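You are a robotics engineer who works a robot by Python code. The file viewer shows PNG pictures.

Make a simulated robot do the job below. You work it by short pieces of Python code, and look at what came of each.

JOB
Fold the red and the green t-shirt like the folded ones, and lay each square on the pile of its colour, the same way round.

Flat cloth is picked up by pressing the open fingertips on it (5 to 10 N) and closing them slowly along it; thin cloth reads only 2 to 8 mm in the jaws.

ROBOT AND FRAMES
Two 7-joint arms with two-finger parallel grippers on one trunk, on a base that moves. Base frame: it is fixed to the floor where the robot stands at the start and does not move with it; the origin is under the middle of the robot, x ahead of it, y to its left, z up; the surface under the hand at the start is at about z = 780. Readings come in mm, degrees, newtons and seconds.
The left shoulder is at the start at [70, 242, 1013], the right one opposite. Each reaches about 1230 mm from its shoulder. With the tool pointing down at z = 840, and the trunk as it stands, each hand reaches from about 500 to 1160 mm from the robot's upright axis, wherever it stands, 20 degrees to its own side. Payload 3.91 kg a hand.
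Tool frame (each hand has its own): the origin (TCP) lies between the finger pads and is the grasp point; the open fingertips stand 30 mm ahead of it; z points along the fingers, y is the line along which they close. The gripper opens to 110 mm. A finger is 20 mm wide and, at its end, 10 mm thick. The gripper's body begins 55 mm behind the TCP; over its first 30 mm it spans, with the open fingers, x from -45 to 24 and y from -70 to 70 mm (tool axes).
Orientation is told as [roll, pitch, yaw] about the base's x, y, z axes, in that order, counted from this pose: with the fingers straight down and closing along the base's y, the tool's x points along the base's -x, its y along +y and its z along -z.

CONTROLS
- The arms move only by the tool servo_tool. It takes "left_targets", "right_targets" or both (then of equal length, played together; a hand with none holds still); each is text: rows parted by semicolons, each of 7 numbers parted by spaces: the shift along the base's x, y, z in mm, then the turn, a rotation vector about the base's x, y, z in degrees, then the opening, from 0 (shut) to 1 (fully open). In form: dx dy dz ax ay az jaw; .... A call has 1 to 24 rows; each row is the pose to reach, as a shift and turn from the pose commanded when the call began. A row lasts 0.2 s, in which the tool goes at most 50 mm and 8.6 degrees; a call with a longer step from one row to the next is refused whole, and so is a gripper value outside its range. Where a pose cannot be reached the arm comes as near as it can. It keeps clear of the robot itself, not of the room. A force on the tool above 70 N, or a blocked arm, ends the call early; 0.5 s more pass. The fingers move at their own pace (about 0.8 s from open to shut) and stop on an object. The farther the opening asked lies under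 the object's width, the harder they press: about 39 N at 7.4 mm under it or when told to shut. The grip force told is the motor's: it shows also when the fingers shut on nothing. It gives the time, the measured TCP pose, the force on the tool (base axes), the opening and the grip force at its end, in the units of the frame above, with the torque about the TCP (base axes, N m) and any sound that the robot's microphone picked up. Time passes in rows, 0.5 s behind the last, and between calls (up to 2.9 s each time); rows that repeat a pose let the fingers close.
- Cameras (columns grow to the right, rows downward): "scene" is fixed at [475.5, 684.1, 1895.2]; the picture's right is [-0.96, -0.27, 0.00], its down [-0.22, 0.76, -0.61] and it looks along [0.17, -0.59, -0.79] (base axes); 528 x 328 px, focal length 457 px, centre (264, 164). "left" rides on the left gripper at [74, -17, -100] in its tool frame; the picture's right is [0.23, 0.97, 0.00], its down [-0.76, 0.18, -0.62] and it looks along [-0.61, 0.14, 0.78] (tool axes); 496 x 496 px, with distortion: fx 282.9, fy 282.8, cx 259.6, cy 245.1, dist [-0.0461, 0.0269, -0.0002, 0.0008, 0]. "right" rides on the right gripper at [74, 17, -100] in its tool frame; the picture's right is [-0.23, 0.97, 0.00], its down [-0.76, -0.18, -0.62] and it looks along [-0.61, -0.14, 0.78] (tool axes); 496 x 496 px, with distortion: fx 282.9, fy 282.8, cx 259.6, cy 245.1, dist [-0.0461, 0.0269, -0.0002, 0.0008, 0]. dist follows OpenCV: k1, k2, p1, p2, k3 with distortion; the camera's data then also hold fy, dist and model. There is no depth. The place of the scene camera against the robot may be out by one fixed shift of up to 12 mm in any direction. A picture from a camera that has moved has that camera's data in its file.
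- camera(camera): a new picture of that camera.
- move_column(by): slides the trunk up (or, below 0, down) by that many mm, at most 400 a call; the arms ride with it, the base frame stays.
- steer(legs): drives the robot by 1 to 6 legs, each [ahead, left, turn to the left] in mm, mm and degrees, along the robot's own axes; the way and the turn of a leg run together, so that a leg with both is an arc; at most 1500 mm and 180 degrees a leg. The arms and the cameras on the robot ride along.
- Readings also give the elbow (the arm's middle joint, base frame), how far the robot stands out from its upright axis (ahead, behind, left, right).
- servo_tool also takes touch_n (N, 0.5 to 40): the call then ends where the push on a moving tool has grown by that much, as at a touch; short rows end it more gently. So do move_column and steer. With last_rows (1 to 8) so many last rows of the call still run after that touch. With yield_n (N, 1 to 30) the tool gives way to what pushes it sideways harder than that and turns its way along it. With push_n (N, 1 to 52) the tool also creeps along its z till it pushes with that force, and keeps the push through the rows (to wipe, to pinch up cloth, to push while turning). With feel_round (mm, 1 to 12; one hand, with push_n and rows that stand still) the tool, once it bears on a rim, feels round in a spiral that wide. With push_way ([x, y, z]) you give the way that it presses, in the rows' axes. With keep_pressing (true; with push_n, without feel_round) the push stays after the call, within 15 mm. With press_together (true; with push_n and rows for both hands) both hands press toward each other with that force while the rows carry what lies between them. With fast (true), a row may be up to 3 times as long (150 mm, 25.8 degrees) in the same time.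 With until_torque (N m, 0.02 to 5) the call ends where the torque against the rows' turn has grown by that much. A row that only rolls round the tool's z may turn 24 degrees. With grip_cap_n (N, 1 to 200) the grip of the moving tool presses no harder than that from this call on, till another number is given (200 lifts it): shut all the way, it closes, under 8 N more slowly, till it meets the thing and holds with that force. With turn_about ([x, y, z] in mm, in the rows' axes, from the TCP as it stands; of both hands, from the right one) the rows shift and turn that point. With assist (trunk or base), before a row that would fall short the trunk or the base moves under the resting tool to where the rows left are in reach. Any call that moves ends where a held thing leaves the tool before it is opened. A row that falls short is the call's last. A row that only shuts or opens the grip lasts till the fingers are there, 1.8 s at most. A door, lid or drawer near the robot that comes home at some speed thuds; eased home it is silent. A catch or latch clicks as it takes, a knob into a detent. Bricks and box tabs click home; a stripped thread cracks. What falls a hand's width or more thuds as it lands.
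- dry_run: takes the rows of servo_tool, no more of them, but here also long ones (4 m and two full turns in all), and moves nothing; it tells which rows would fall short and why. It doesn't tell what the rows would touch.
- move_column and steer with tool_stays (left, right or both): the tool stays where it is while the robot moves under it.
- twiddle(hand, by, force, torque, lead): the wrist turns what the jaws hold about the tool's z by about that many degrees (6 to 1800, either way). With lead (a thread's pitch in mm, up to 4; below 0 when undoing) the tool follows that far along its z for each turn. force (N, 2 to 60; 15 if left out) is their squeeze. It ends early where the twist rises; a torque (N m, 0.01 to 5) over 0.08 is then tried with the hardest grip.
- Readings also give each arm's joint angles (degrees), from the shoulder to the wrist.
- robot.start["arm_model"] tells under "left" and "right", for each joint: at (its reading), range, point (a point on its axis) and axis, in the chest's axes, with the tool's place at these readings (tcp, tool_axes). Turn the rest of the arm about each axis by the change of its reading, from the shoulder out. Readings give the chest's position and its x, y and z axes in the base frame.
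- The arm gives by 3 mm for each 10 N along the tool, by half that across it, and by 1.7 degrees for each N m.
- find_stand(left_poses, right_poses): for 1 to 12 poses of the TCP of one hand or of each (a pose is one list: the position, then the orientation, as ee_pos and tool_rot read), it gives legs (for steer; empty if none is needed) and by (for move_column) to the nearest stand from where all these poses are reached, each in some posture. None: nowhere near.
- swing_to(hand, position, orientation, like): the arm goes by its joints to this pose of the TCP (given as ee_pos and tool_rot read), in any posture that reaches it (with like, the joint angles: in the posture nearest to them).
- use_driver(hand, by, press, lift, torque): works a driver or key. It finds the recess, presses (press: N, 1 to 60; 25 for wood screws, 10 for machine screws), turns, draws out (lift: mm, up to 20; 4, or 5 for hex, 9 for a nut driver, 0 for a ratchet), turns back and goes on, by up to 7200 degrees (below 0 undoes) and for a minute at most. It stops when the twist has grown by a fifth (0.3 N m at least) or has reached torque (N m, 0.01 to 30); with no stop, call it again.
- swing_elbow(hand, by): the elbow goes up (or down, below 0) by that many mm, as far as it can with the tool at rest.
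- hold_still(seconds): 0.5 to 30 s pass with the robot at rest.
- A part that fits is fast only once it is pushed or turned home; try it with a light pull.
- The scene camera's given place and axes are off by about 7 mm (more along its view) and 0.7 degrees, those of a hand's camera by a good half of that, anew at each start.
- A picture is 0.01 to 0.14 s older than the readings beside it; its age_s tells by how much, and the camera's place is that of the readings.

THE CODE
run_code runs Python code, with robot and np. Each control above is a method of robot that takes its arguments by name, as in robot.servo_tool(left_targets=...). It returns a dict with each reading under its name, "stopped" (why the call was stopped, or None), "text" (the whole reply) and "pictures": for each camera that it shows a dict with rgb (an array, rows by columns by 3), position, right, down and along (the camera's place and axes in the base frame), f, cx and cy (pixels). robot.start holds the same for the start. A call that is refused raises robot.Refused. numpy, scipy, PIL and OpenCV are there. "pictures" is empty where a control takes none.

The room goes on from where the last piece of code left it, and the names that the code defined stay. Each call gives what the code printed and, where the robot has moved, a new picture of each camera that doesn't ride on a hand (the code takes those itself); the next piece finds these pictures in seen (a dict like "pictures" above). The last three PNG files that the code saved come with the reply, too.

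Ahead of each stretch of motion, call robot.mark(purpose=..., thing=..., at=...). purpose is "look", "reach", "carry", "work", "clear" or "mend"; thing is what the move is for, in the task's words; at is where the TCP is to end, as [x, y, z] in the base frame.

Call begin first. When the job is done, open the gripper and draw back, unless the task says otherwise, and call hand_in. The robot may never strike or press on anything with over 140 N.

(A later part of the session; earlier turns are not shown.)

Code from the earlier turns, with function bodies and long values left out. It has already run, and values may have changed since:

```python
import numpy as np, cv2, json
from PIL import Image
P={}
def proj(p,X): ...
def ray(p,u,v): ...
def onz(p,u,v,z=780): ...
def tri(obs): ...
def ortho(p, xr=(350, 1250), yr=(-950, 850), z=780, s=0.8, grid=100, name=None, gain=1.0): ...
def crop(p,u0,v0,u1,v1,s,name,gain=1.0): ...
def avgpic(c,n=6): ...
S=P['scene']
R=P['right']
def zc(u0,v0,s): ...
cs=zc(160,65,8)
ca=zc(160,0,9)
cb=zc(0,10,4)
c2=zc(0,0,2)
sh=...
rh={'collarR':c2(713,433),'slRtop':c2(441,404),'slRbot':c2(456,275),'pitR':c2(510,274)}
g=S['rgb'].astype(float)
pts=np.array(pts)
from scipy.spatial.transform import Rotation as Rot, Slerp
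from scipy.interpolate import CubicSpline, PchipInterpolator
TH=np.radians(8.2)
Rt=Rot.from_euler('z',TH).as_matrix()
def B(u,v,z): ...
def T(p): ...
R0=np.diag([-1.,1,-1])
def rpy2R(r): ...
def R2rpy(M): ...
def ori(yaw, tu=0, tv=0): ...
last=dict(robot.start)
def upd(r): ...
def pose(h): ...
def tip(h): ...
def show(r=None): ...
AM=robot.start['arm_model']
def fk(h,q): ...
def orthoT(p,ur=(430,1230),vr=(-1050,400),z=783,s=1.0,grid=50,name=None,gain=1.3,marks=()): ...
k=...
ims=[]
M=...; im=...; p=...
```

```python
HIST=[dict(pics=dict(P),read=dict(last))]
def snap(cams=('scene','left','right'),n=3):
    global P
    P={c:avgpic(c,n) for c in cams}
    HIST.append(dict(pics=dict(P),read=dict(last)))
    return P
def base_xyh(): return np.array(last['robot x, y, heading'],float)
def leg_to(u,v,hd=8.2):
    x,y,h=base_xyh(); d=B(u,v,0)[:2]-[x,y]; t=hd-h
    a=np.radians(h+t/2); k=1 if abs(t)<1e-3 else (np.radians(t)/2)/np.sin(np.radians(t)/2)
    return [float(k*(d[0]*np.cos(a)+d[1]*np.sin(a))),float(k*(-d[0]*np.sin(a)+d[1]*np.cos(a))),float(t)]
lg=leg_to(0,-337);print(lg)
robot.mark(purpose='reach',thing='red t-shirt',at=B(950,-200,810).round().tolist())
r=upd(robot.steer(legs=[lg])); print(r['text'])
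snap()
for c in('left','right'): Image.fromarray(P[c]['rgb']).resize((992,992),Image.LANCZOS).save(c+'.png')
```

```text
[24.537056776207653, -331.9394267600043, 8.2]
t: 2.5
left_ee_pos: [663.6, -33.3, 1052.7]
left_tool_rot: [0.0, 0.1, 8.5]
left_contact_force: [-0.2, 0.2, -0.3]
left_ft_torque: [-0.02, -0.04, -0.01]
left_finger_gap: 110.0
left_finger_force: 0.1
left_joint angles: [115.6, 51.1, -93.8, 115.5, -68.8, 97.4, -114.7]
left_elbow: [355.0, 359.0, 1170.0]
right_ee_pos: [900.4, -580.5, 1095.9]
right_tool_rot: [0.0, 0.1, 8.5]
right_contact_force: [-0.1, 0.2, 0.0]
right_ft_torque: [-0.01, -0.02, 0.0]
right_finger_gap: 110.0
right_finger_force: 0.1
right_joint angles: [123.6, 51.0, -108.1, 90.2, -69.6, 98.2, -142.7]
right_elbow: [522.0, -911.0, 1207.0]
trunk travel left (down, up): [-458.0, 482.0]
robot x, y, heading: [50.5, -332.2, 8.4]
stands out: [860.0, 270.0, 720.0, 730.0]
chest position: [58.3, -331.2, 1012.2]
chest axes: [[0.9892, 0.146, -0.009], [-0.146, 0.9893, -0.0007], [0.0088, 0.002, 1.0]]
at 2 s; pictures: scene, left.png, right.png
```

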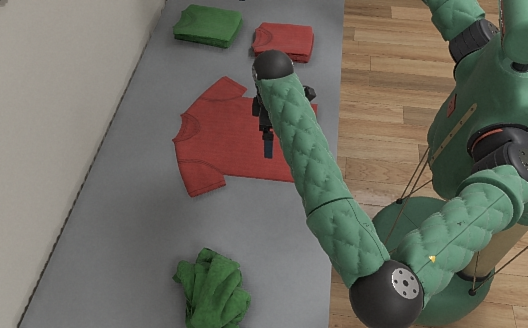

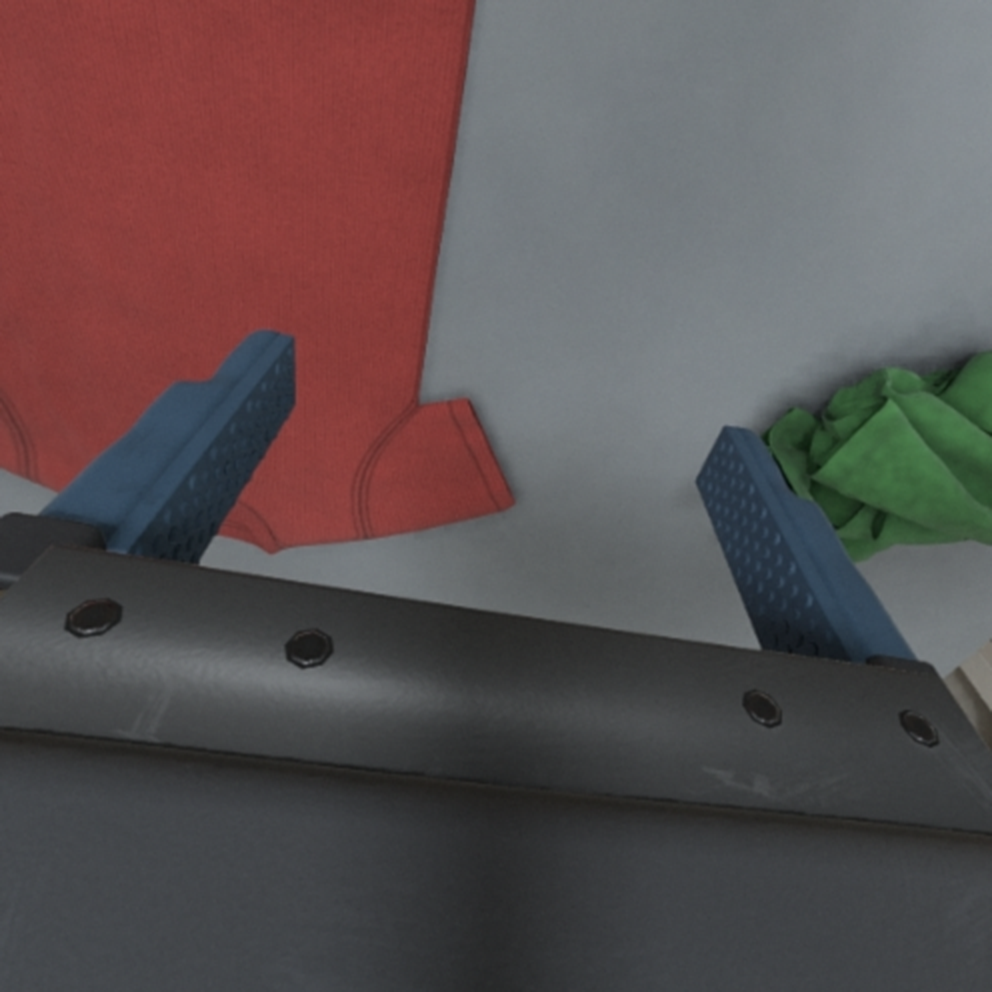

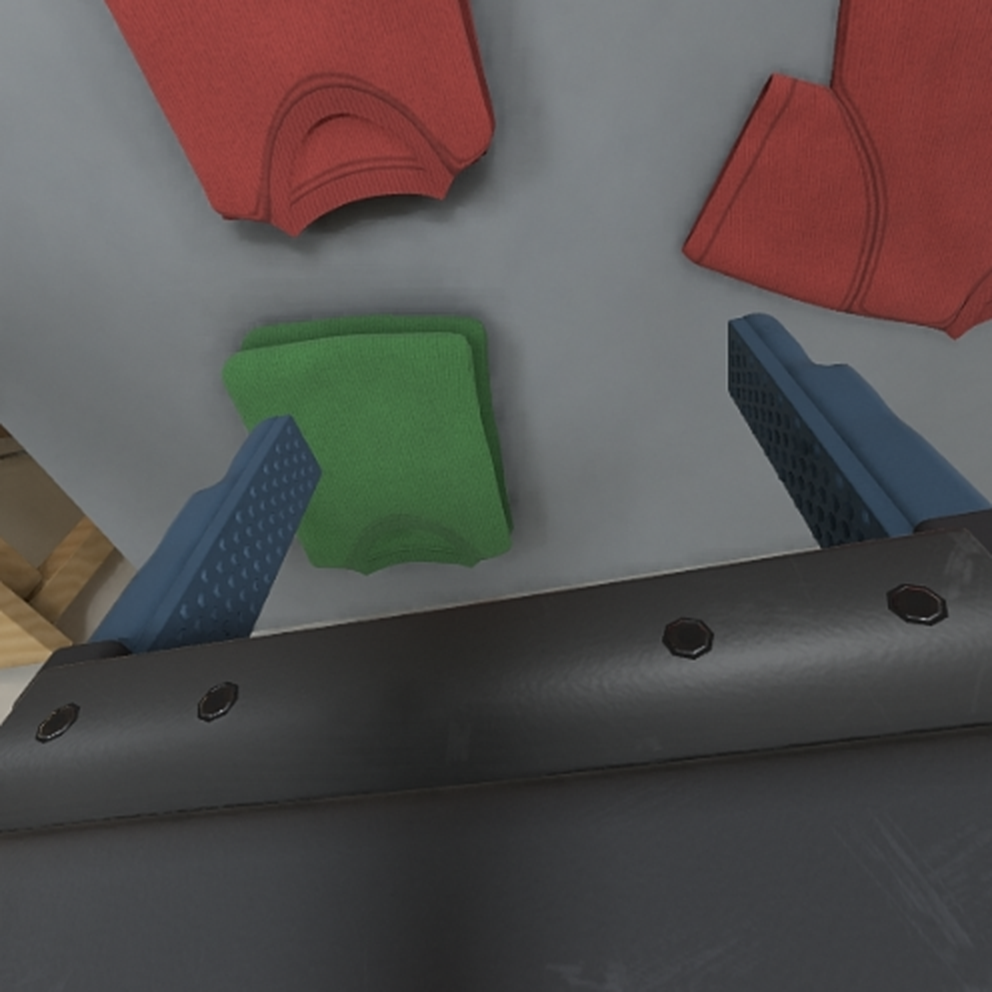

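```python
S1,L1,R1=P['scene'],P['left'],P['right']
crop(S1,165,60,325,205,9,'a.png',1.6)
crop(S1,165,0,325,75,9,'b.png',1.6)
crop(R1,40,0,280,300,4,'c.png',1.5)
p,M=pose('left')
print([proj(S1,p+M@np.array([sx,sy,30.])).round(1) for sy in(-55,65) for sx in(-10,10)])
```

```text
[array([268.6, 127.5]), array([276.3, 128.2]), array([262.6, 163.9]), array([270.8, 164.7])]
at 2 s; pictures: a.png, b.png, c.png
```

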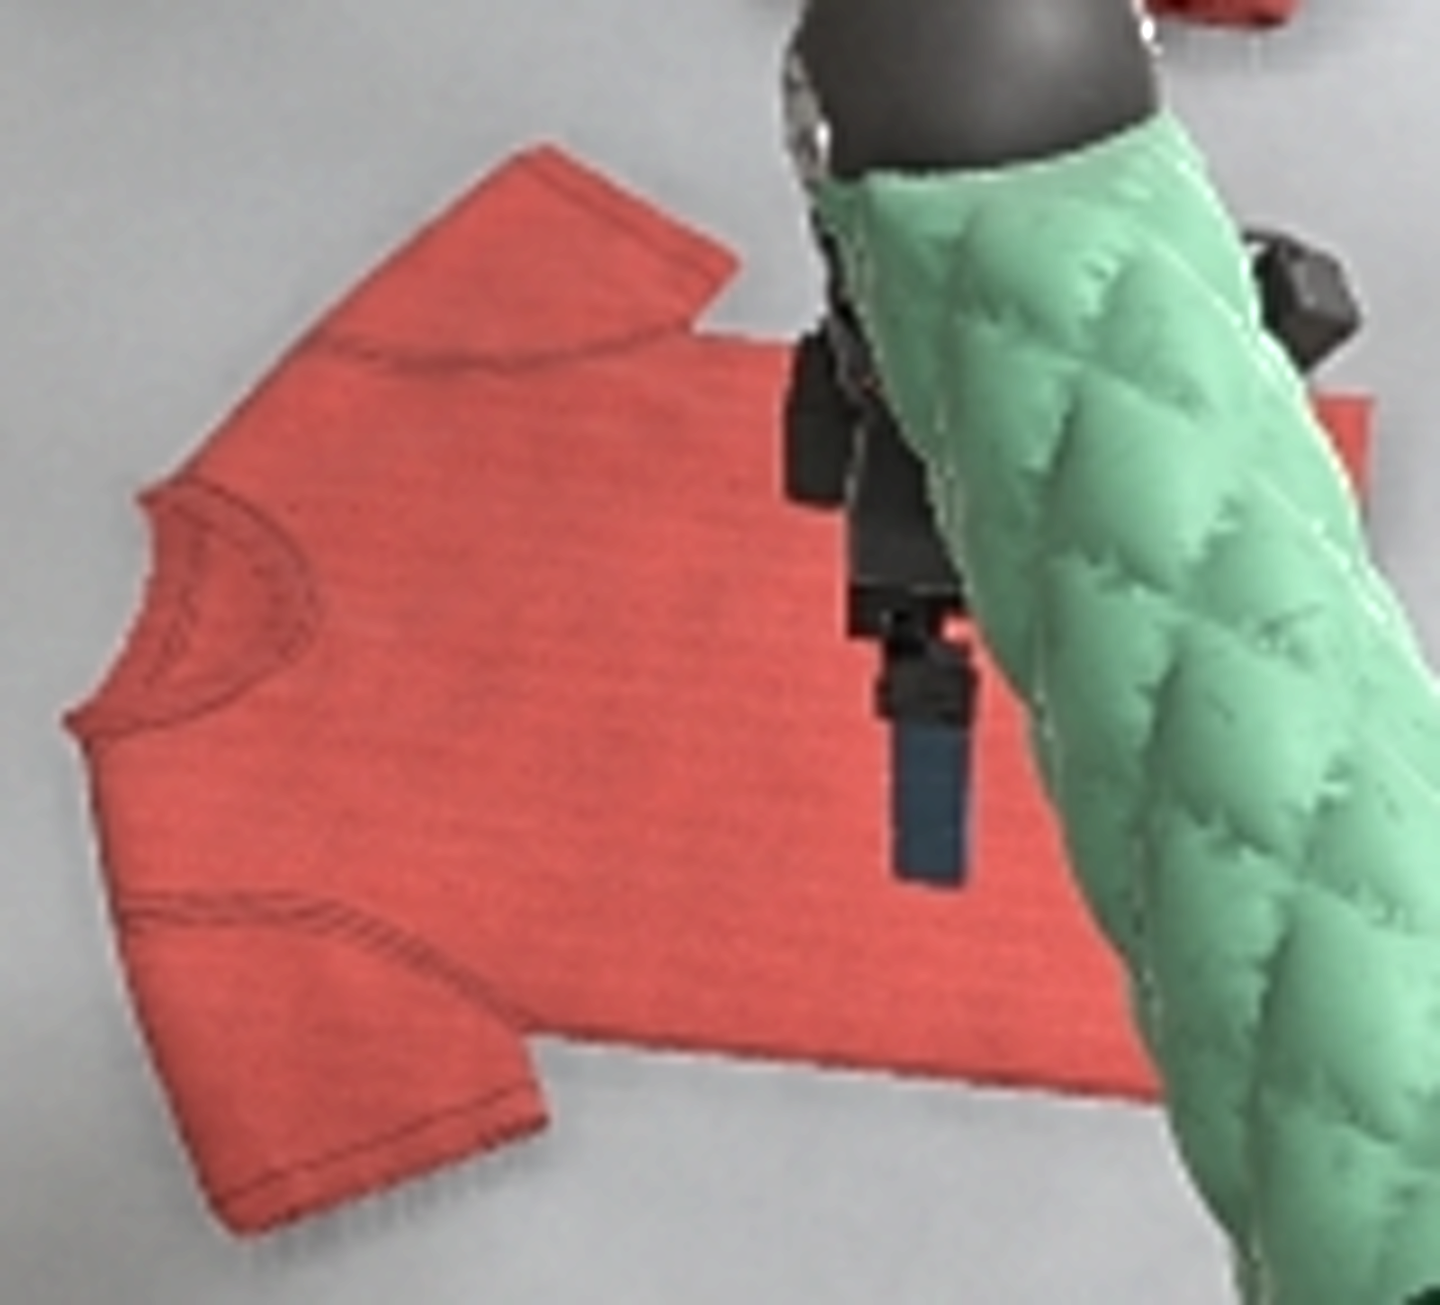

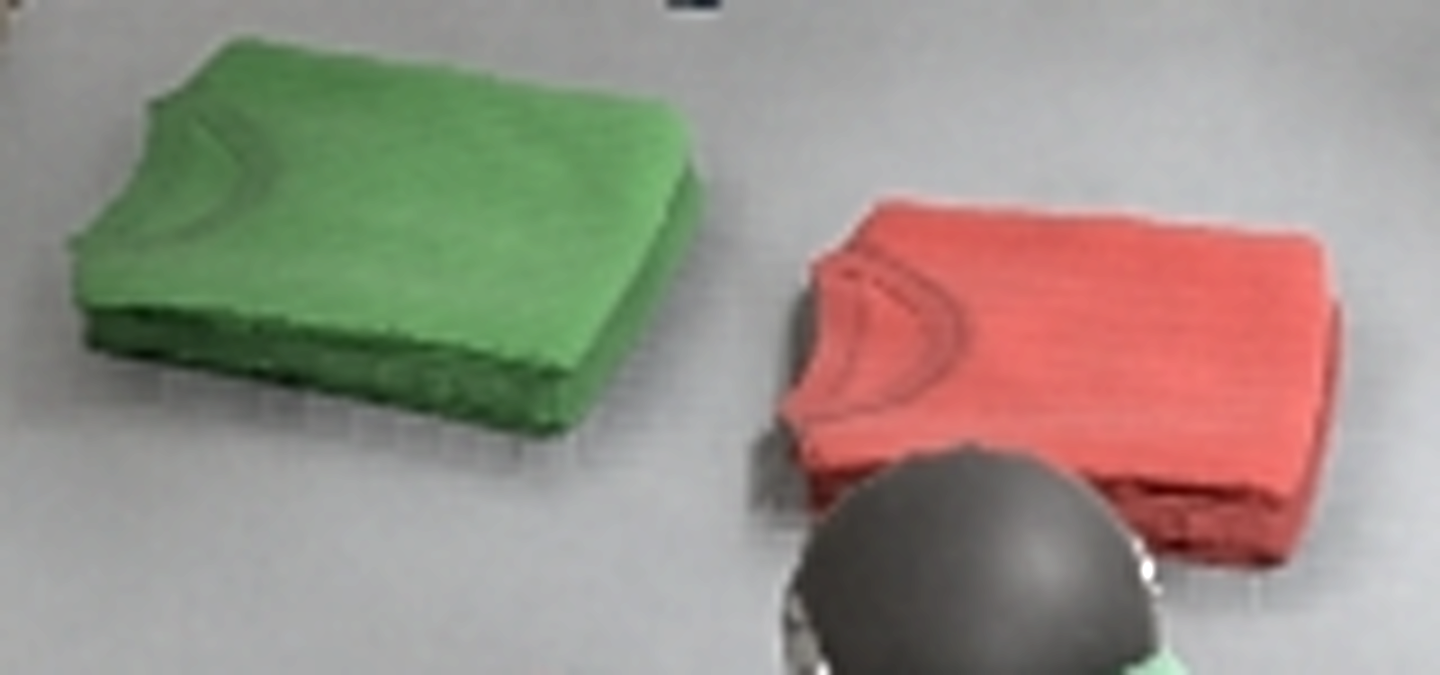

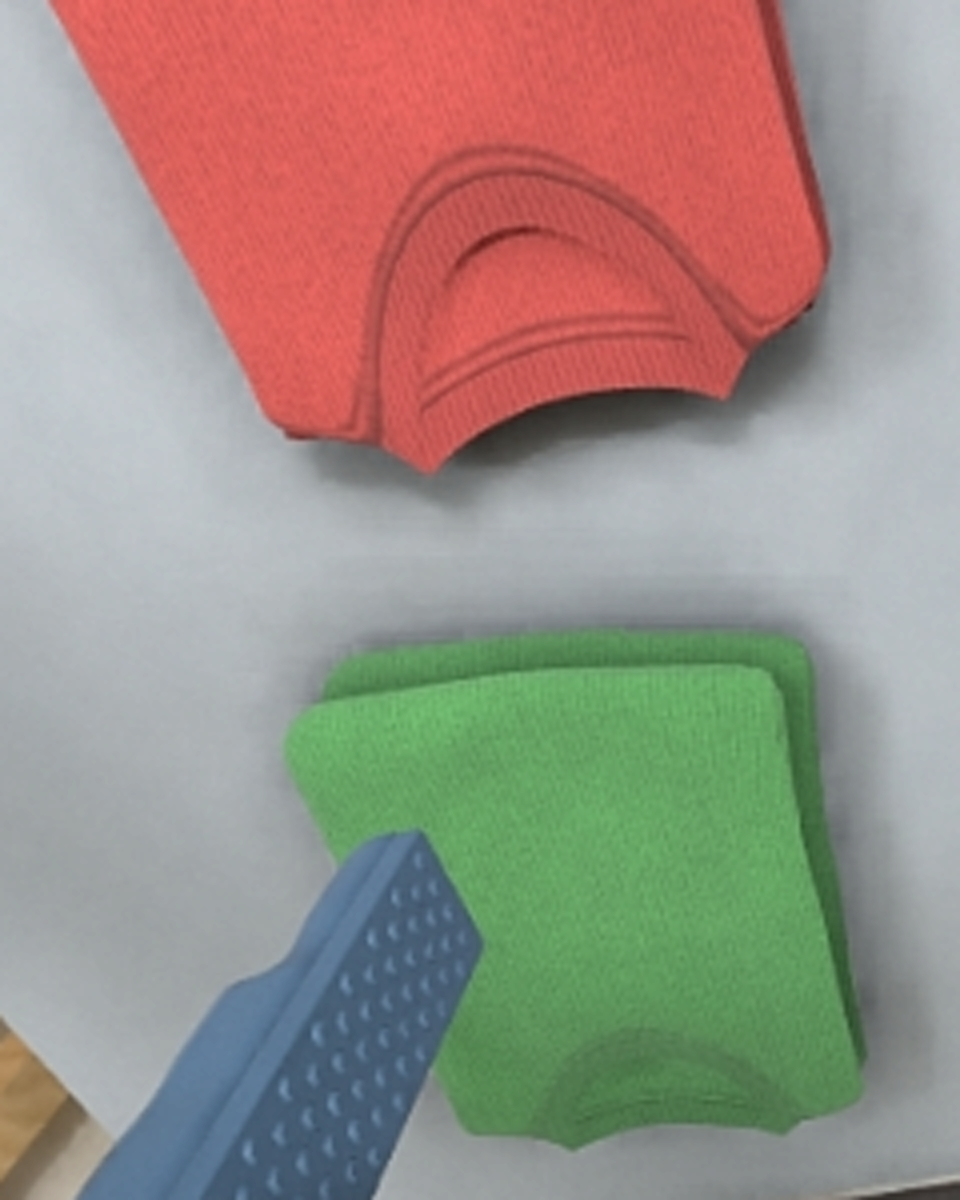

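```python
from scipy.optimize import least_squares
S0,L0,R0p=[HIST[0]['pics'][c] for c in('scene','left','right')]
sa=zc(165,60,9); sb=zc(165,0,9); rc=zc(40,0,4); sf=zc(220,0,12); hb=zc(0,130,3)
OBS=[] # (cam, pic, name or xyz, (u,v), sigma)
def add(cam,pic,d,sig=0.7):
    for k,uv in d.items(): OBS.append((cam,pic,k,uv,sig))
add('scene',S1,{'collarR':sa(136,497),'collarL':sa(61,718),'slRtop':sa(545,141),'slRbot':sa(742,262),'pitR':sa(692,332),'pitL':sa(530,1036),'slLbot':sa(551,1126),'slLtop':sa(238,1240),
  'prR':sb(810,266),'prL':sb(776,412),'pgR':sb(148,104),'pgL':sb(66,241)})
add('right',R0p,{**rh,'prR':cb(258,848),'prL':cb(452,772)})
add('right',R1,{'collarR':c2(956,339),'slRtop':c2(682,250),'slRbot':c2(773,74),'pitR':c2(831,89),'prR':rc(429,476),'prL':rc(727,402),'pgR':rc(576,1152),'pgL':rc(786,1136)})
add('left',L0,{'slLbot':c2(161,353),'pitL':c2(117,366)})
add('left',L1,{'slLbot':c2(468,399),'pitL':c2(418,405),'slLtop':c2(514,505),'collarL':c2(274,554)})
KN=[]
def toolpt(rd,h,x): return np.array(rd[h+'_ee_pos'])+rpy2R(rd[h+'_tool_rot'])@np.array(x,float)
rd0,rd1=HIST[0]['read'],HIST[1]['read']
KN+= [('scene',S0,toolpt(rd0,'right',[0,64,30]),sf(340,565),0.7),('scene',S1,toolpt(rd1,'left',[0,64,30]),sa(929,886),0.7)]
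# finger tip inner corners in the hand cameras
KN+= [('left',L0,toolpt(rd0,'left',[10,-55,30]),hb(441,114),0.8),('left',L0,toolpt(rd0,'left',[-10,-55,30]),hb(443,216),0.8),('left',L0,toolpt(rd0,'left',[10,55,30]),hb(1086,249),0.8),('left',L0,toolpt(rd0,'left',[-10,55,30]),hb(1043,331),0.8)]
KN+= [('right',R0p,toolpt(rd0,'right',[10,-55,30]),hb(435,682-450),0.8),('right',R0p,toolpt(rd0,'right',[-10,-55,30]),hb(483,769-450),0.8),('right',R0p,toolpt(rd0,'right',[10,55,30]),hb(1092,541-450),0.8),('right',R0p,toolpt(rd0,'right',[-10,55,30]),hb(1093,648-450),0.8)]
CAL={c:np.zeros(6) for c in('scene','left','right')}
def corr(p,c,x=None):
    x=CAL[c] if x is None else x
    A=np.stack([p['right'],p['down'],p['along']],1)
    U,_,Vt=np.linalg.svd(A);A=U@Vt
    A2=A@Rot.from_rotvec(np.radians(x[3:])).as_matrix()
    q=dict(p);q['position']=p['position']+A@x[:3];q['right'],q['down'],q['along']=A2.T
    return q
def bundle(zprior={}):
    names=sorted({o[2] for o in OBS})
    X0=[tri([(o[1],*o[3]) for o in OBS if o[2]==n])[0] for n in names]
    cams=['scene','left','right']
    def res(x):
        cx={c:x[6*i:6*i+6] for i,c in enumerate(cams)};X=x[18:].reshape(-1,3);r=[]
        for c,p,n,uv,s in OBS: r+=list((proj(corr(p,c,cx[c]),X[names.index(n)])-uv)/s)
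        for c,p,Xk,uv,s in KN: r+=list((proj(corr(p,c,cx[c]),Xk)-uv)/s)
        r+=list(cx['scene']/[8,8,10,.5,.5,.5])+list(cx['left']/[2.5,2.5,3,.35,.35,.35])+list(cx['right']/[2.5,2.5,3,.35,.35,.35])
        for n,(z,s) in zprior.items(): r.append((X[names.index(n)][2]-z)/s)
        return np.array(r)
    s=least_squares(res,np.r_[np.zeros(18),np.ravel(X0)])
    for i,c in enumerate(cams): CAL[c]=s.x[6*i:6*i+6]; print(c,CAL[c].round(2))
    print('rms',np.sqrt(np.mean(s.fun**2)),np.abs(s.fun).max())
    return {n:T(s.x[18+3*i:21+3*i]).round(1) for i,n in enumerate(names)}
for k,v in bundle().items(): print(k,v)
```

```text
scene [-1.04  0.95  3.29 -0.71 -0.1   0.1 ]
left [ 2.11 -2.42  1.96  0.18 -0.29  0.1 ]
right [ 3.48 -0.23  6.29 -0.26  0.3   0.05]
rms 0.5623248589811488 2.095479587860873
collarL [ 987.6 -281.3  781.3]
collarR [ 986.9 -391.5  782. ]
pgL [1119.9 -815.   811.3]
pgR [1110.9 -920.8  808.2]
pitL [ 799.6 -169.2  782.2]
pitR [ 799.3 -505.1  780.5]
prL [ 803.4 -746.2  807.3]
prR [ 803.1 -847.7  804.8]
slLbot [ 786.4 -133.9  782.3]
slLtop [877.6 -78.3 781.5]
slRbot [ 784.2 -540.7  784.6]
slRtop [ 874.2 -597.3  784. ]
at 2 s; pictures: none, as the robot has not moved
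```

```python
orthoT(corr(S0,'scene'),ur=(480,1080),vr=(-680,0),z=782,s=2,name='a.png',gain=1.5)
a=orthoT(corr(S1,'scene'),ur=(520,1180),vr=(-1020,-660),z=810,s=1.8,gain=1.5)
b=orthoT(corr(R1,'right'),ur=(520,1180),vr=(-1020,-660),z=810,s=1.8,gain=1.5)
Image.fromarray(np.hstack([a,b])).save('b.png')
orthoT(corr(S1,'scene'),ur=(480,1080),vr=(-100,450),z=800,s=2,name='c.png',gain=1.8)
```

```text
at 2 s; pictures: a.png, b.png, c.png
```

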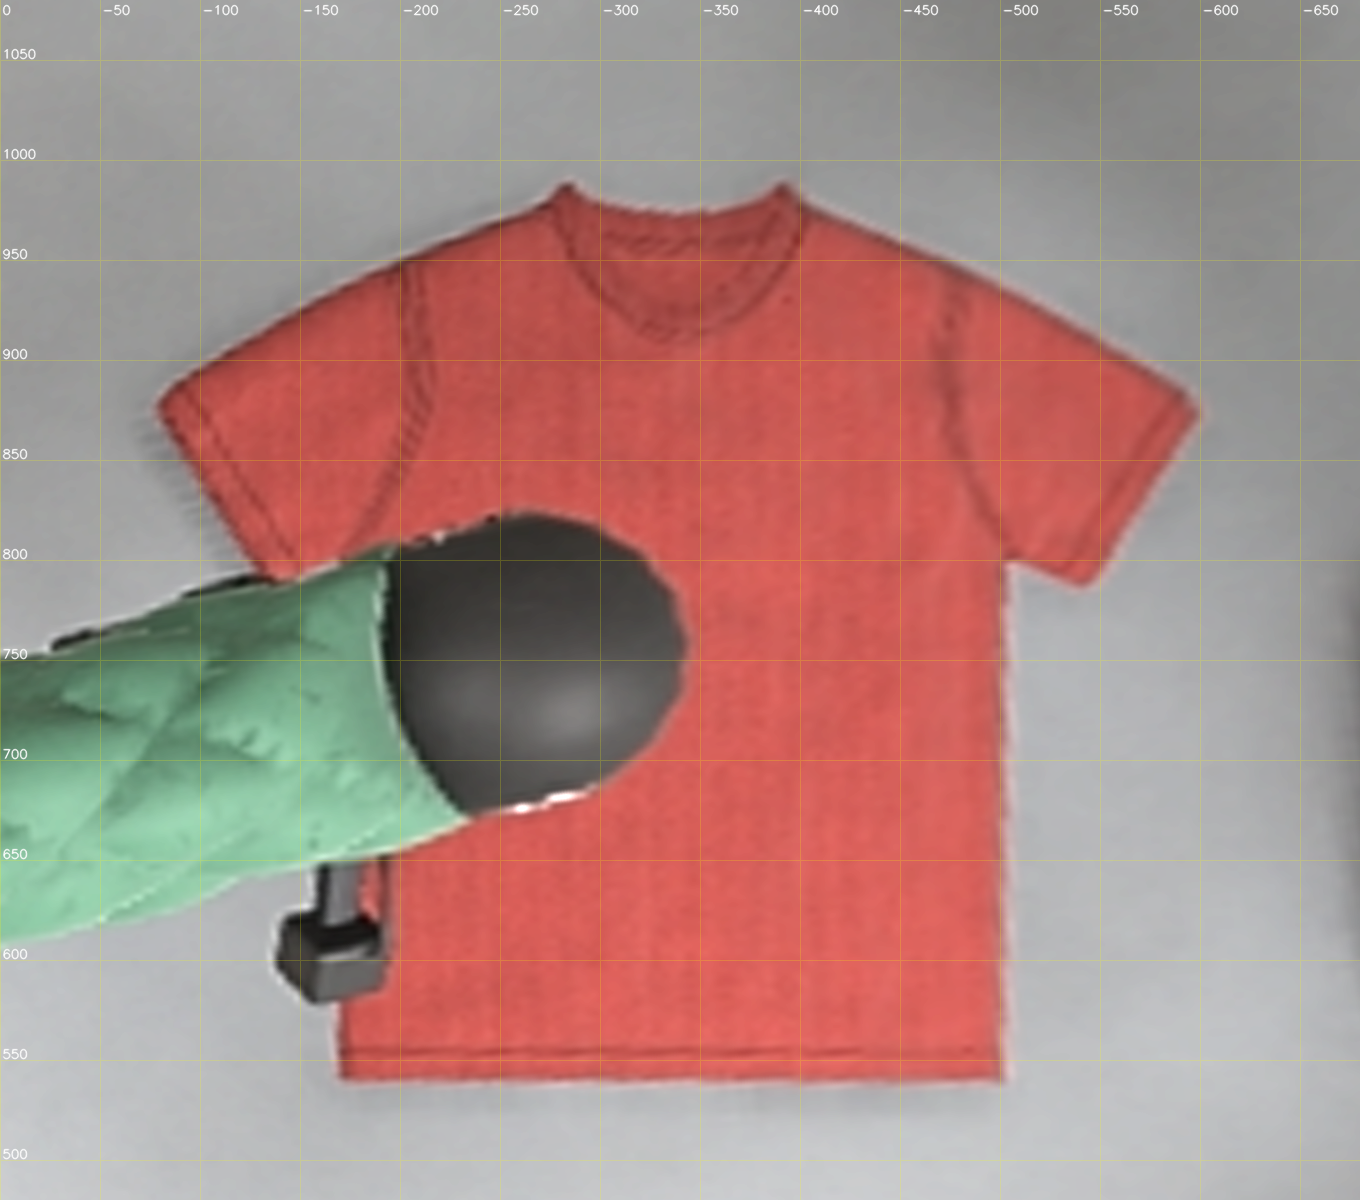

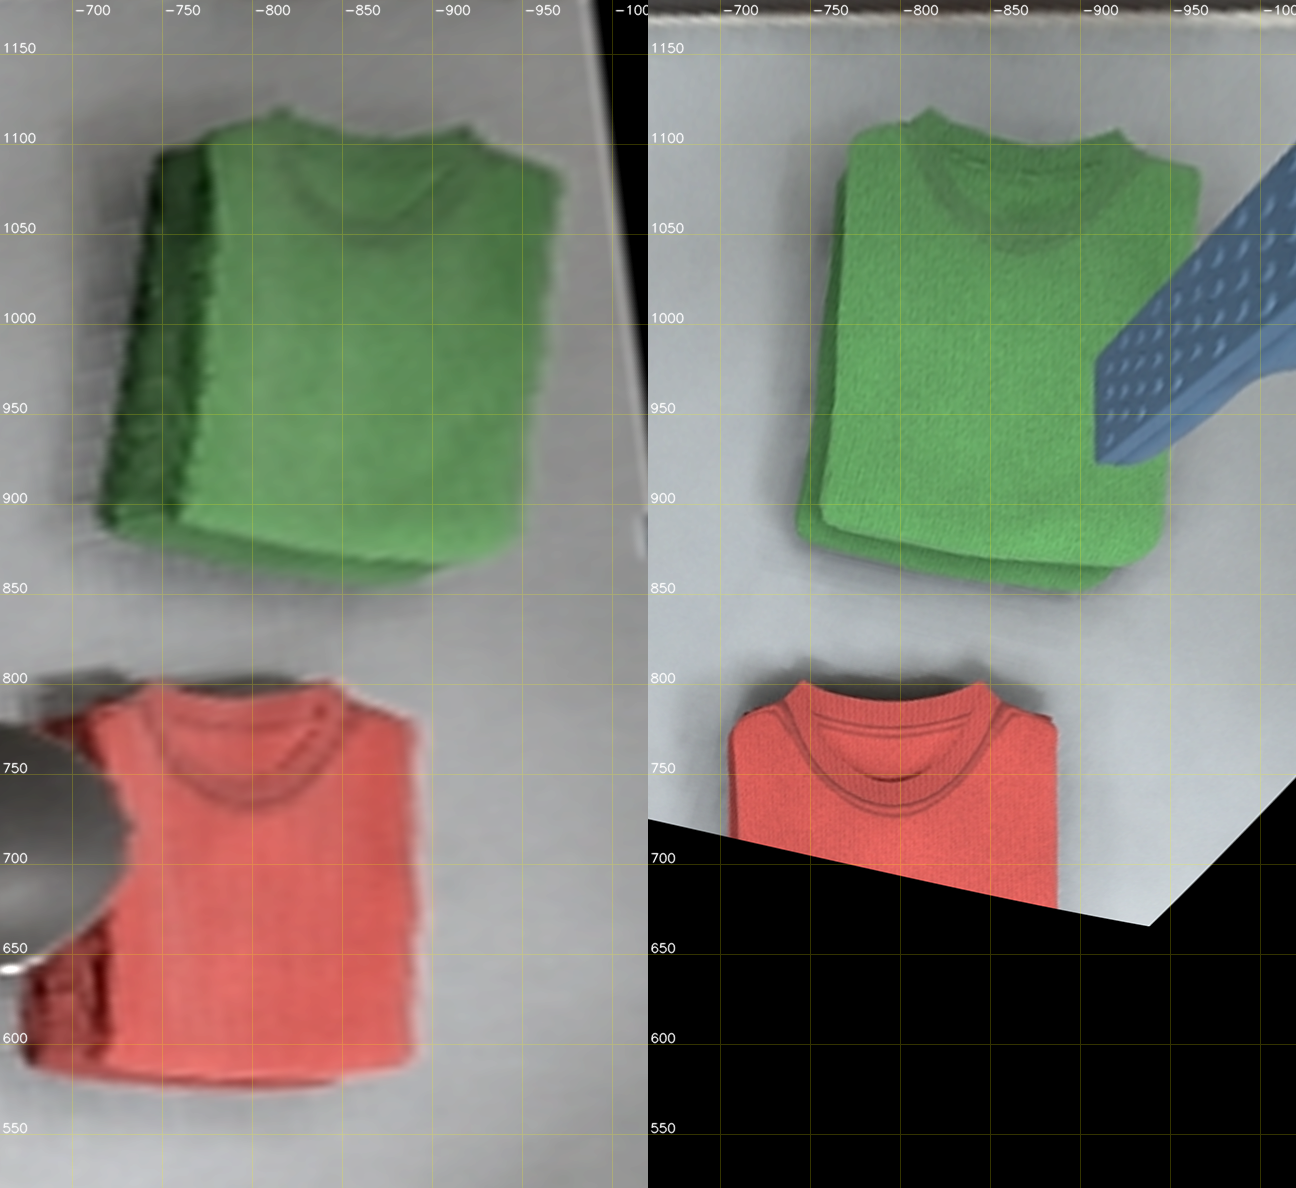

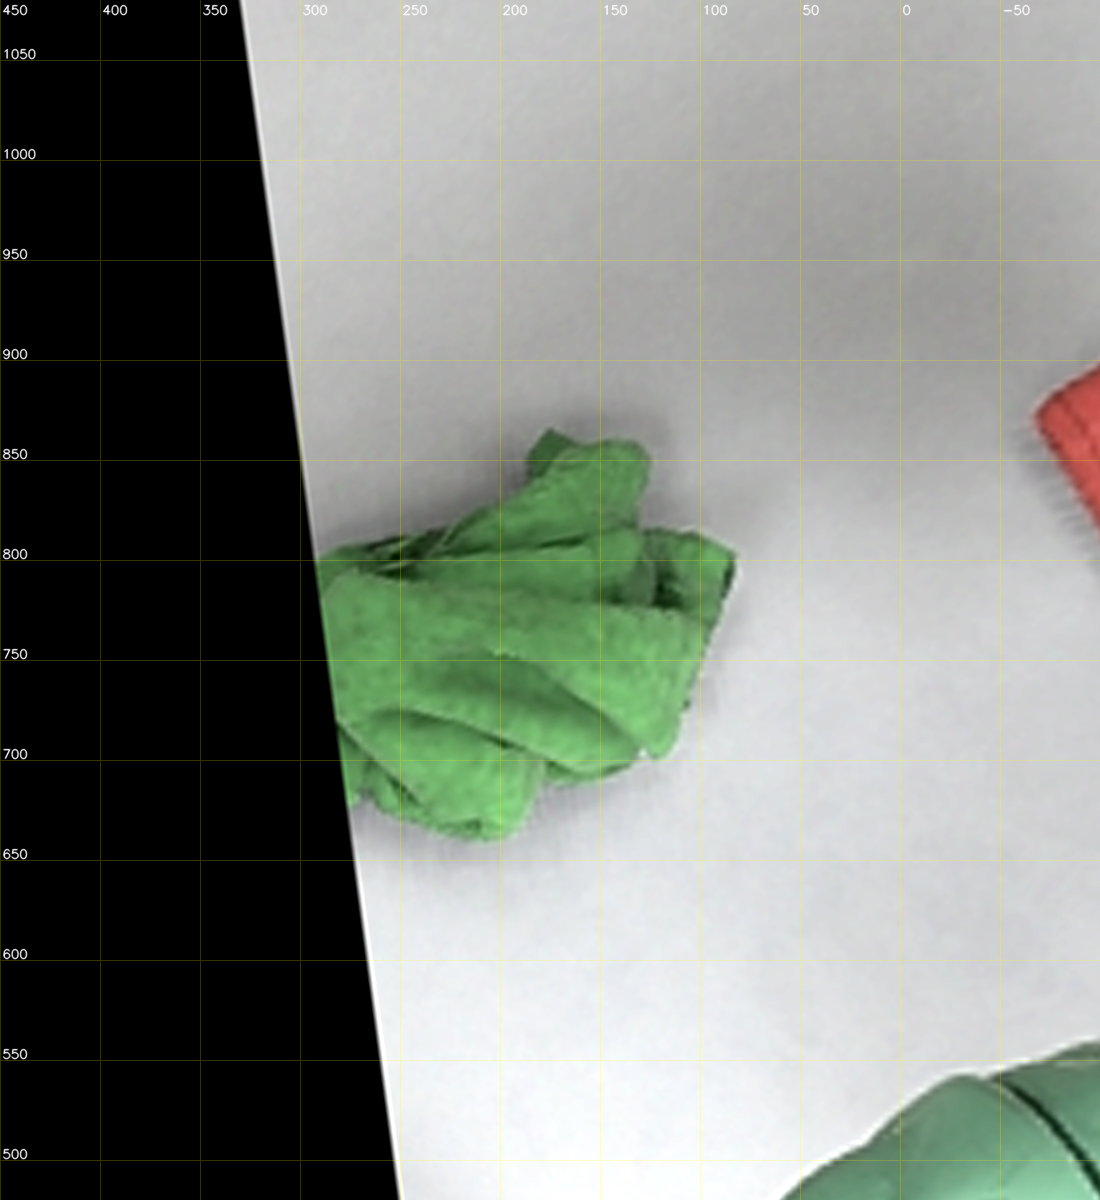

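```python
YAW={'left':0.,'right':0.}; JAW={'left':110.,'right':110.}
def state(h):
    p,M=pose(h); Mt=Rt.T@M; z=Mt[:,2]; a=np.degrees(np.arccos(np.clip(-z[2],-1,1))); n=np.hypot(z[0],z[1])
    tu,tv=(a*z[0]/n,a*z[1]/n) if n>1e-6 else (0,0)
    Z=Rot.from_rotvec(np.radians([tv,-tu,0])).as_matrix().T@Mt@R0
    y=np.degrees(np.arctan2(Z[1,0],Z[0,0])); y+=360*round((YAW[h]-y)/360)
    return np.r_[tip(h),y,tu,tv,JAW[h]]
def w2pose(w):
    M=ori(*w[3:6]); return B(*w[:3])-30*M[:,2],M
def rows_of(h,W):
    p0,M0=pose(h); out=[]; prev=np.zeros(3)
    for w in W:
        p,M=w2pose(w); rv=Rot.from_matrix(M@M0.T).as_rotvec()
        a=np.linalg.norm(rv)
        if a>1e-6:
            alt=rv/a*(a-2*np.pi)
            if np.linalg.norm(alt-prev)<np.linalg.norm(rv-prev): rv=alt
        prev=rv
        out.append(' '.join(f'{x:.2f}' for x in np.r_[p-p0,np.degrees(rv)])+f' {np.clip(w[6]/110,0,1):.4f}')
    return '; '.join(out)
def steps(h,W):
    ps=[pose(h)]+[w2pose(w) for w in W]
    d=[np.linalg.norm(b[0]-a[0]) for a,b in zip(ps,ps[1:])]
    r=[np.degrees(Rot.from_matrix(b[1]@a[1].T).magnitude()) for a,b in zip(ps,ps[1:])]
    return max(d),max(r)
def ease(n,e=0.25):
    t=np.linspace(0,1,1001); v=np.minimum(1,np.minimum(t,1-t)/e+0.15) if e>0 else np.ones_like(t)
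    s=np.cumsum(v); s=(s-s[0])/(s[-1]-s[0]); return np.interp(np.arange(1,n+1)/n,t,s)
def plan(left=None,right=None,n=None,vmax=48,e=0.2,start=None):
    """waypoints [u,v,z of finger tips, yaw, tu, tv, jaw mm]; both lists of equal length"""
    H={h:np.vstack([state(h) if start is None else start[h],np.array(w,float).reshape(-1,7)]) for h,w in(('left',left),('right',right)) if w is not None}
    seg=0
    for h,A in H.items():
        D=np.diff(A,axis=0)
        seg=np.maximum(seg,np.maximum(np.linalg.norm(D[:,:3],axis=1)/vmax,np.linalg.norm(D[:,3:6],axis=1)/8.3))
    seg=np.maximum(seg,0.3); k=np.r_[0,np.cumsum(seg)]/seg.sum()
    F={h:PchipInterpolator(k,A) for h,A in H.items()}
    for N in ([n] if n else range(2,100)):
        W={h:f(ease(N,e)) for h,f in F.items()}
        ok=True
        for h in W:
            ps=[w2pose(w) for w in np.vstack([H[h][0],W[h]])]
            if max(np.linalg.norm(b[0]-a[0]) for a,b in zip(ps,ps[1:]))>vmax or max(np.degrees(Rot.from_matrix(b[1]@a[1].T).magnitude()) for a,b in zip(ps,ps[1:]))>8.4: ok=False
        if ok: break
    return W
def run(W,quiet=False,**kw):
    N=len(next(iter(W.values()))); nc=int(np.ceil(N/24)); cuts=np.linspace(0,N,nc+1).round().astype(int)
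    for a,b in zip(cuts,cuts[1:]):
        r=upd(robot.servo_tool(**{h+'_targets':rows_of(h,w[a:b]) for h,w in W.items()},**kw))
        for h,w in W.items(): YAW[h]=w[b-1][3]; JAW[h]=w[b-1][6]
        if r['stopped']: break
    if not quiet:
        show(r)
        for ln in r['text'].split('\n'):
            if not any(ln.startswith(x) for x in('t:','left_','right_','trunk','robot x','stands','chest')): print('  >',ln)
    return r
def dry(W):
    r=robot.dry_run(**{h+'_targets':rows_of(h,np.array(w,float)) for h,w in W.items()}); print(r['text']); return r
def frame(c,ang):
    a=np.array([np.cos(np.radians(ang)),np.sin(np.radians(ang))]); b=np.array([-a[1],a[0]])
    return lambda x,y:np.array(c,float)+x*a+y*b
ANG=60; f=frame((815,-337),ANG); A=np.array([np.cos(np.radians(ANG)),np.sin(np.radians(ANG))])
Ls=[[920,-197,790,90,0,0,36],[900,-197,1000,90,0,0,0],[*f(224,140),1200,90+ANG,*(25*A),0],[*f(0,140),1040,90+ANG,*(35*A),0],[*f(-165,140),795,90+ANG,*(40*A),0]]
Rs=[[920,-477,790,-90,0,0,36],[900,-477,1000,-90,0,0,0],[*f(224,-140),1200,-90+ANG,*(25*A),0],[*f(0,-140),1040,-90+ANG,*(35*A),0],[*f(-165,-140),795,-90+ANG,*(40*A),0]]
dry({'left':Ls,'right':Rs})
```

```text
right hand would fall short: row 3 (row 3: the arm is stretched; short by 4.0 mm and 0.0 degrees; another posture of the arm reaches the last pose; with assist the robot looks for a place from which the rows are in reach)
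at 2 s; pictures: scene
```

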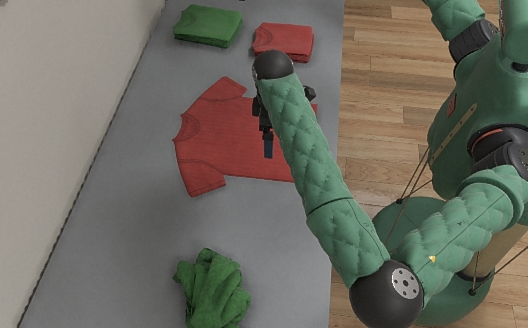

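```python
def hands(names=('left','right'),s=2):
    snap()
    Image.fromarray(np.hstack([cv2.resize(np.clip(P[c]['rgb']*1.25,0,255).astype(np.uint8),None,fx=1.6,fy=1.6,interpolation=cv2.INTER_CUBIC) for c in names])).save('hands.png')
def C(c): return corr(P[c],c)
robot.mark(purpose='reach',thing='shoulders of the red t-shirt',at=B(919,-197,820).round().tolist())
W=plan(left=[[915,-195,845,86,0,0,40],[919,-197,790,90,0,0,36]],right=[[915,-485,845,-86,0,0,40],[919,-477,790,-90,0,0,36]],vmax=42)
print(len(W['left']))
run(W); hands()
a=orthoT(C('left'),ur=(840,1010),vr=(-290,-100),z=782,s=4,grid=20,marks=[(919,-197),(937,-197),(901,-197)])
b=orthoT(C('right'),ur=(840,1010),vr=(-574,-384),z=782,s=4,grid=20,marks=[(919,-477),(937,-477),(901,-477)])
Image.fromarray(np.hstack([a,b])).save('a.png')
```

```text
19
stopped: None t 7.5
left tip(u,v,z) [ 917.7 -198.2  791.1] rot [0.2, -0.1, 97.9] F [0.2, 0.1, -0.2] gap 36.0 gf 0.0 q [101.9, 29.5, -108.1, 80.4, -78.0, 79.7, -42.3]
right tip(u,v,z) [ 918.  -478.   791.5] rot [-0.2, -0.1, -81.6] F [-0.1, 0.0, -0.1] gap 36.6 gf 0.0 q [108.8, 27.6, -119.7, 80.8, -69.8, 72.9, -44.1]
  > left joints allow a turn about the tool's z of: [130.0, -220.0]
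  > right joints allow a turn about the tool's z of: [220.0, -130.0]
at 8 s; pictures: scene, hands.png, a.png
```

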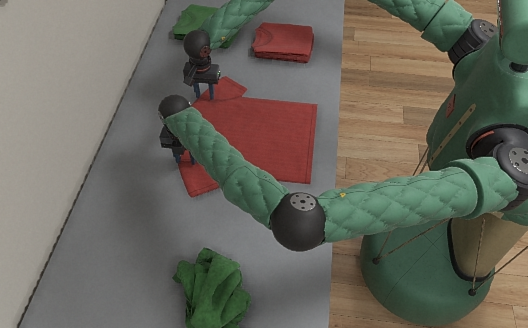

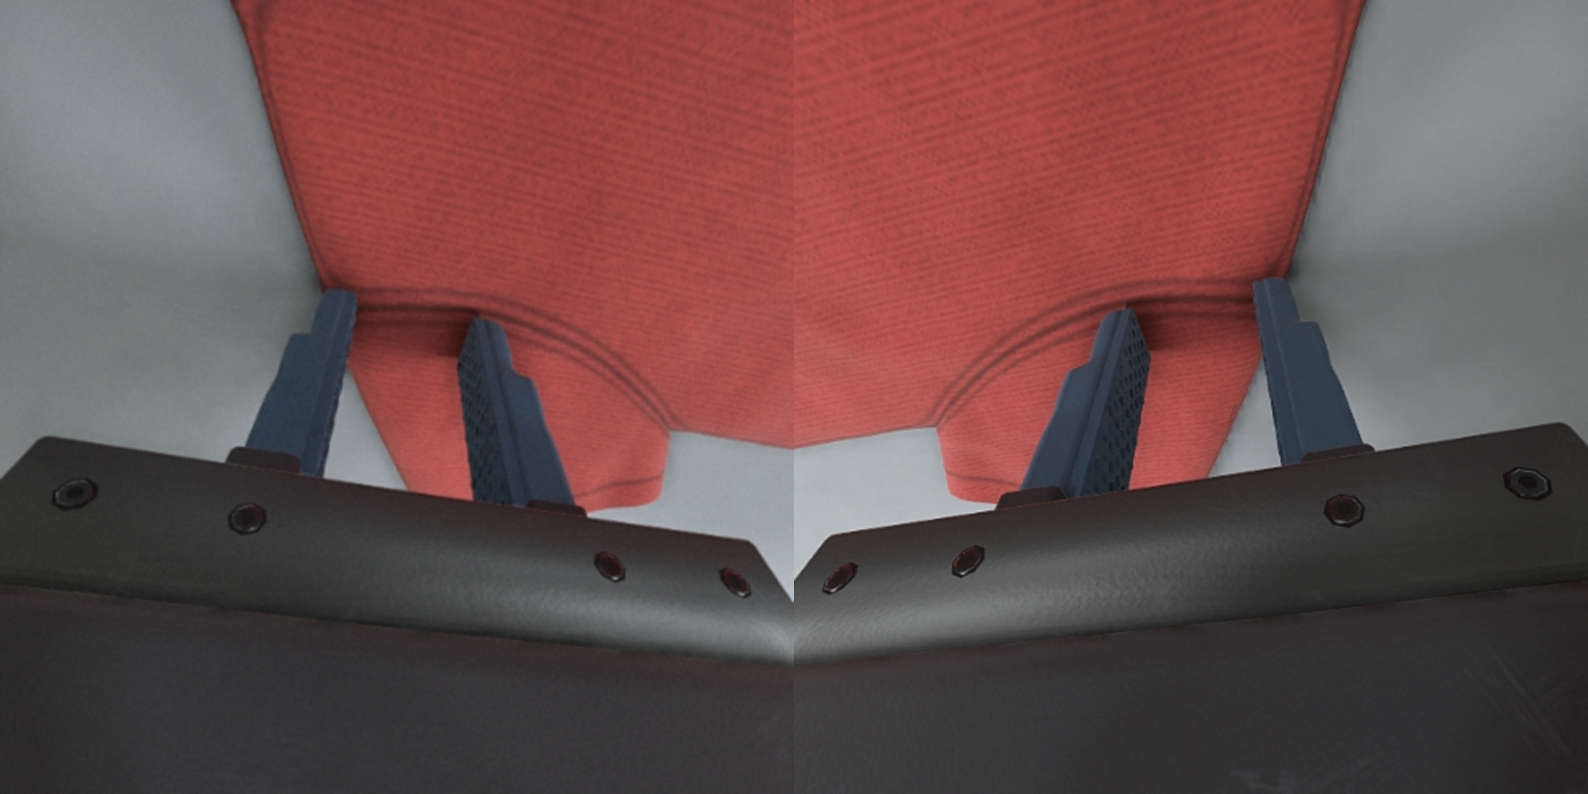

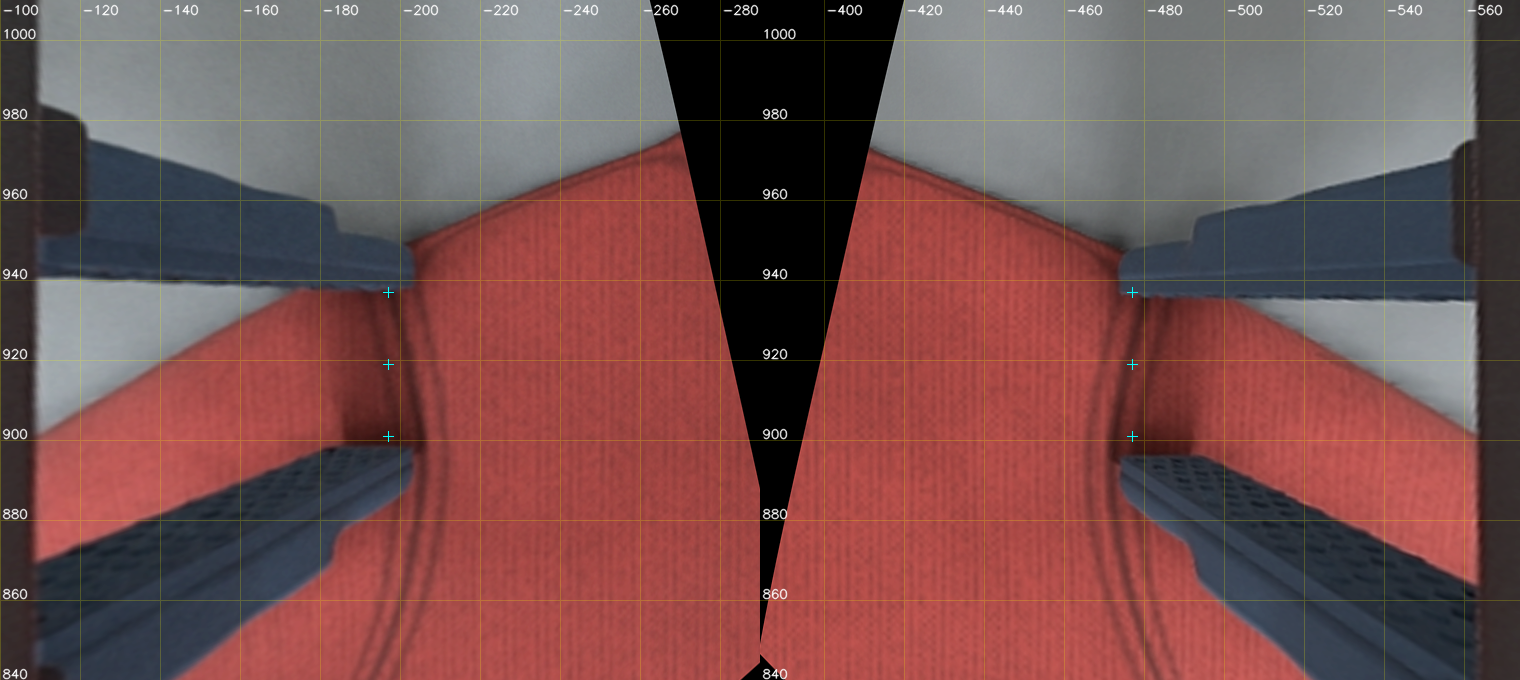

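```python
def pinch(hs=('left','right'),force=7,wait=6,step=6,**kw):
    g0=max(JAW[h] for h in hs); n=int(np.ceil(g0/step))
    tg={}
    for h in hs:
        js=[JAW[h]]*wait+list(np.linspace(JAW[h],0,n+1)[1:])+[0]
        tg[h+'_targets']='; '.join(f'0 0 0 0 0 0 {j/110:.4f}' for j in js)
    r=upd(robot.servo_tool(**tg,push_n=force,**kw))
    for h in hs: JAW[h]=0.
    show(r)
    for ln in r['text'].split('\n'):
        if not any(ln.startswith(x) for x in('t:','left_','right_','trunk','robot x','stands','chest','left joints','right joints')): print('  >',ln)
    return r
robot.mark(purpose='reach',thing='shoulders of the red t-shirt',at=B(918,-198,810).round().tolist())
pinch(); hands()
```

```text
stopped: None t 16.1
left tip(u,v,z) [ 918.  -198.5  781.9] rot [0.2, 0.3, 98.1] F [-0.9, -0.8, 7.0] gap 5.6 gf 3.6 q [101.1, 29.5, -108.0, 80.1, -78.3, 79.1, -42.3]
right tip(u,v,z) [ 917.8 -477.6  782.3] rot [0.0, 0.1, -81.6] F [-1.0, -0.5, 7.2] gap 3.4 gf 39.4 q [108.0, 27.7, -119.6, 80.7, -70.4, 72.3, -44.1]
at 16 s; pictures: scene, hands.png
```

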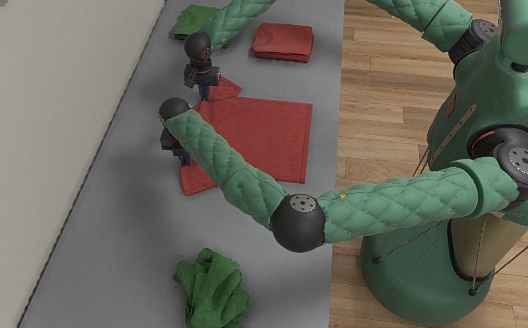

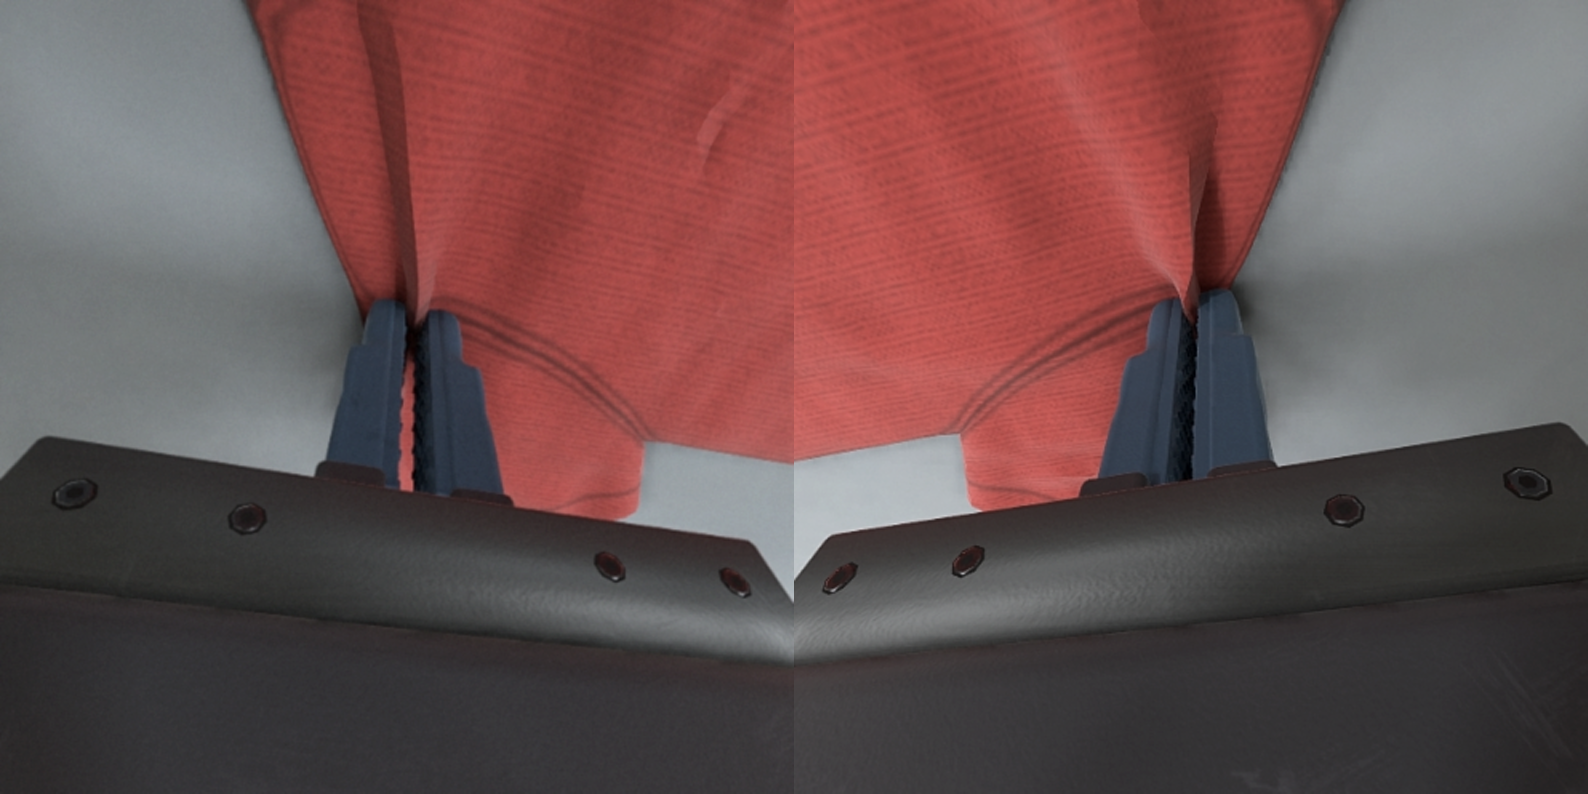

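```python
r=robot.camera(camera='left'); print(r['text'])
crop(P['left'],190,150,330,320,6,'a.png',1.6)
```

```text
taken
at 16 s; pictures: a.png
```

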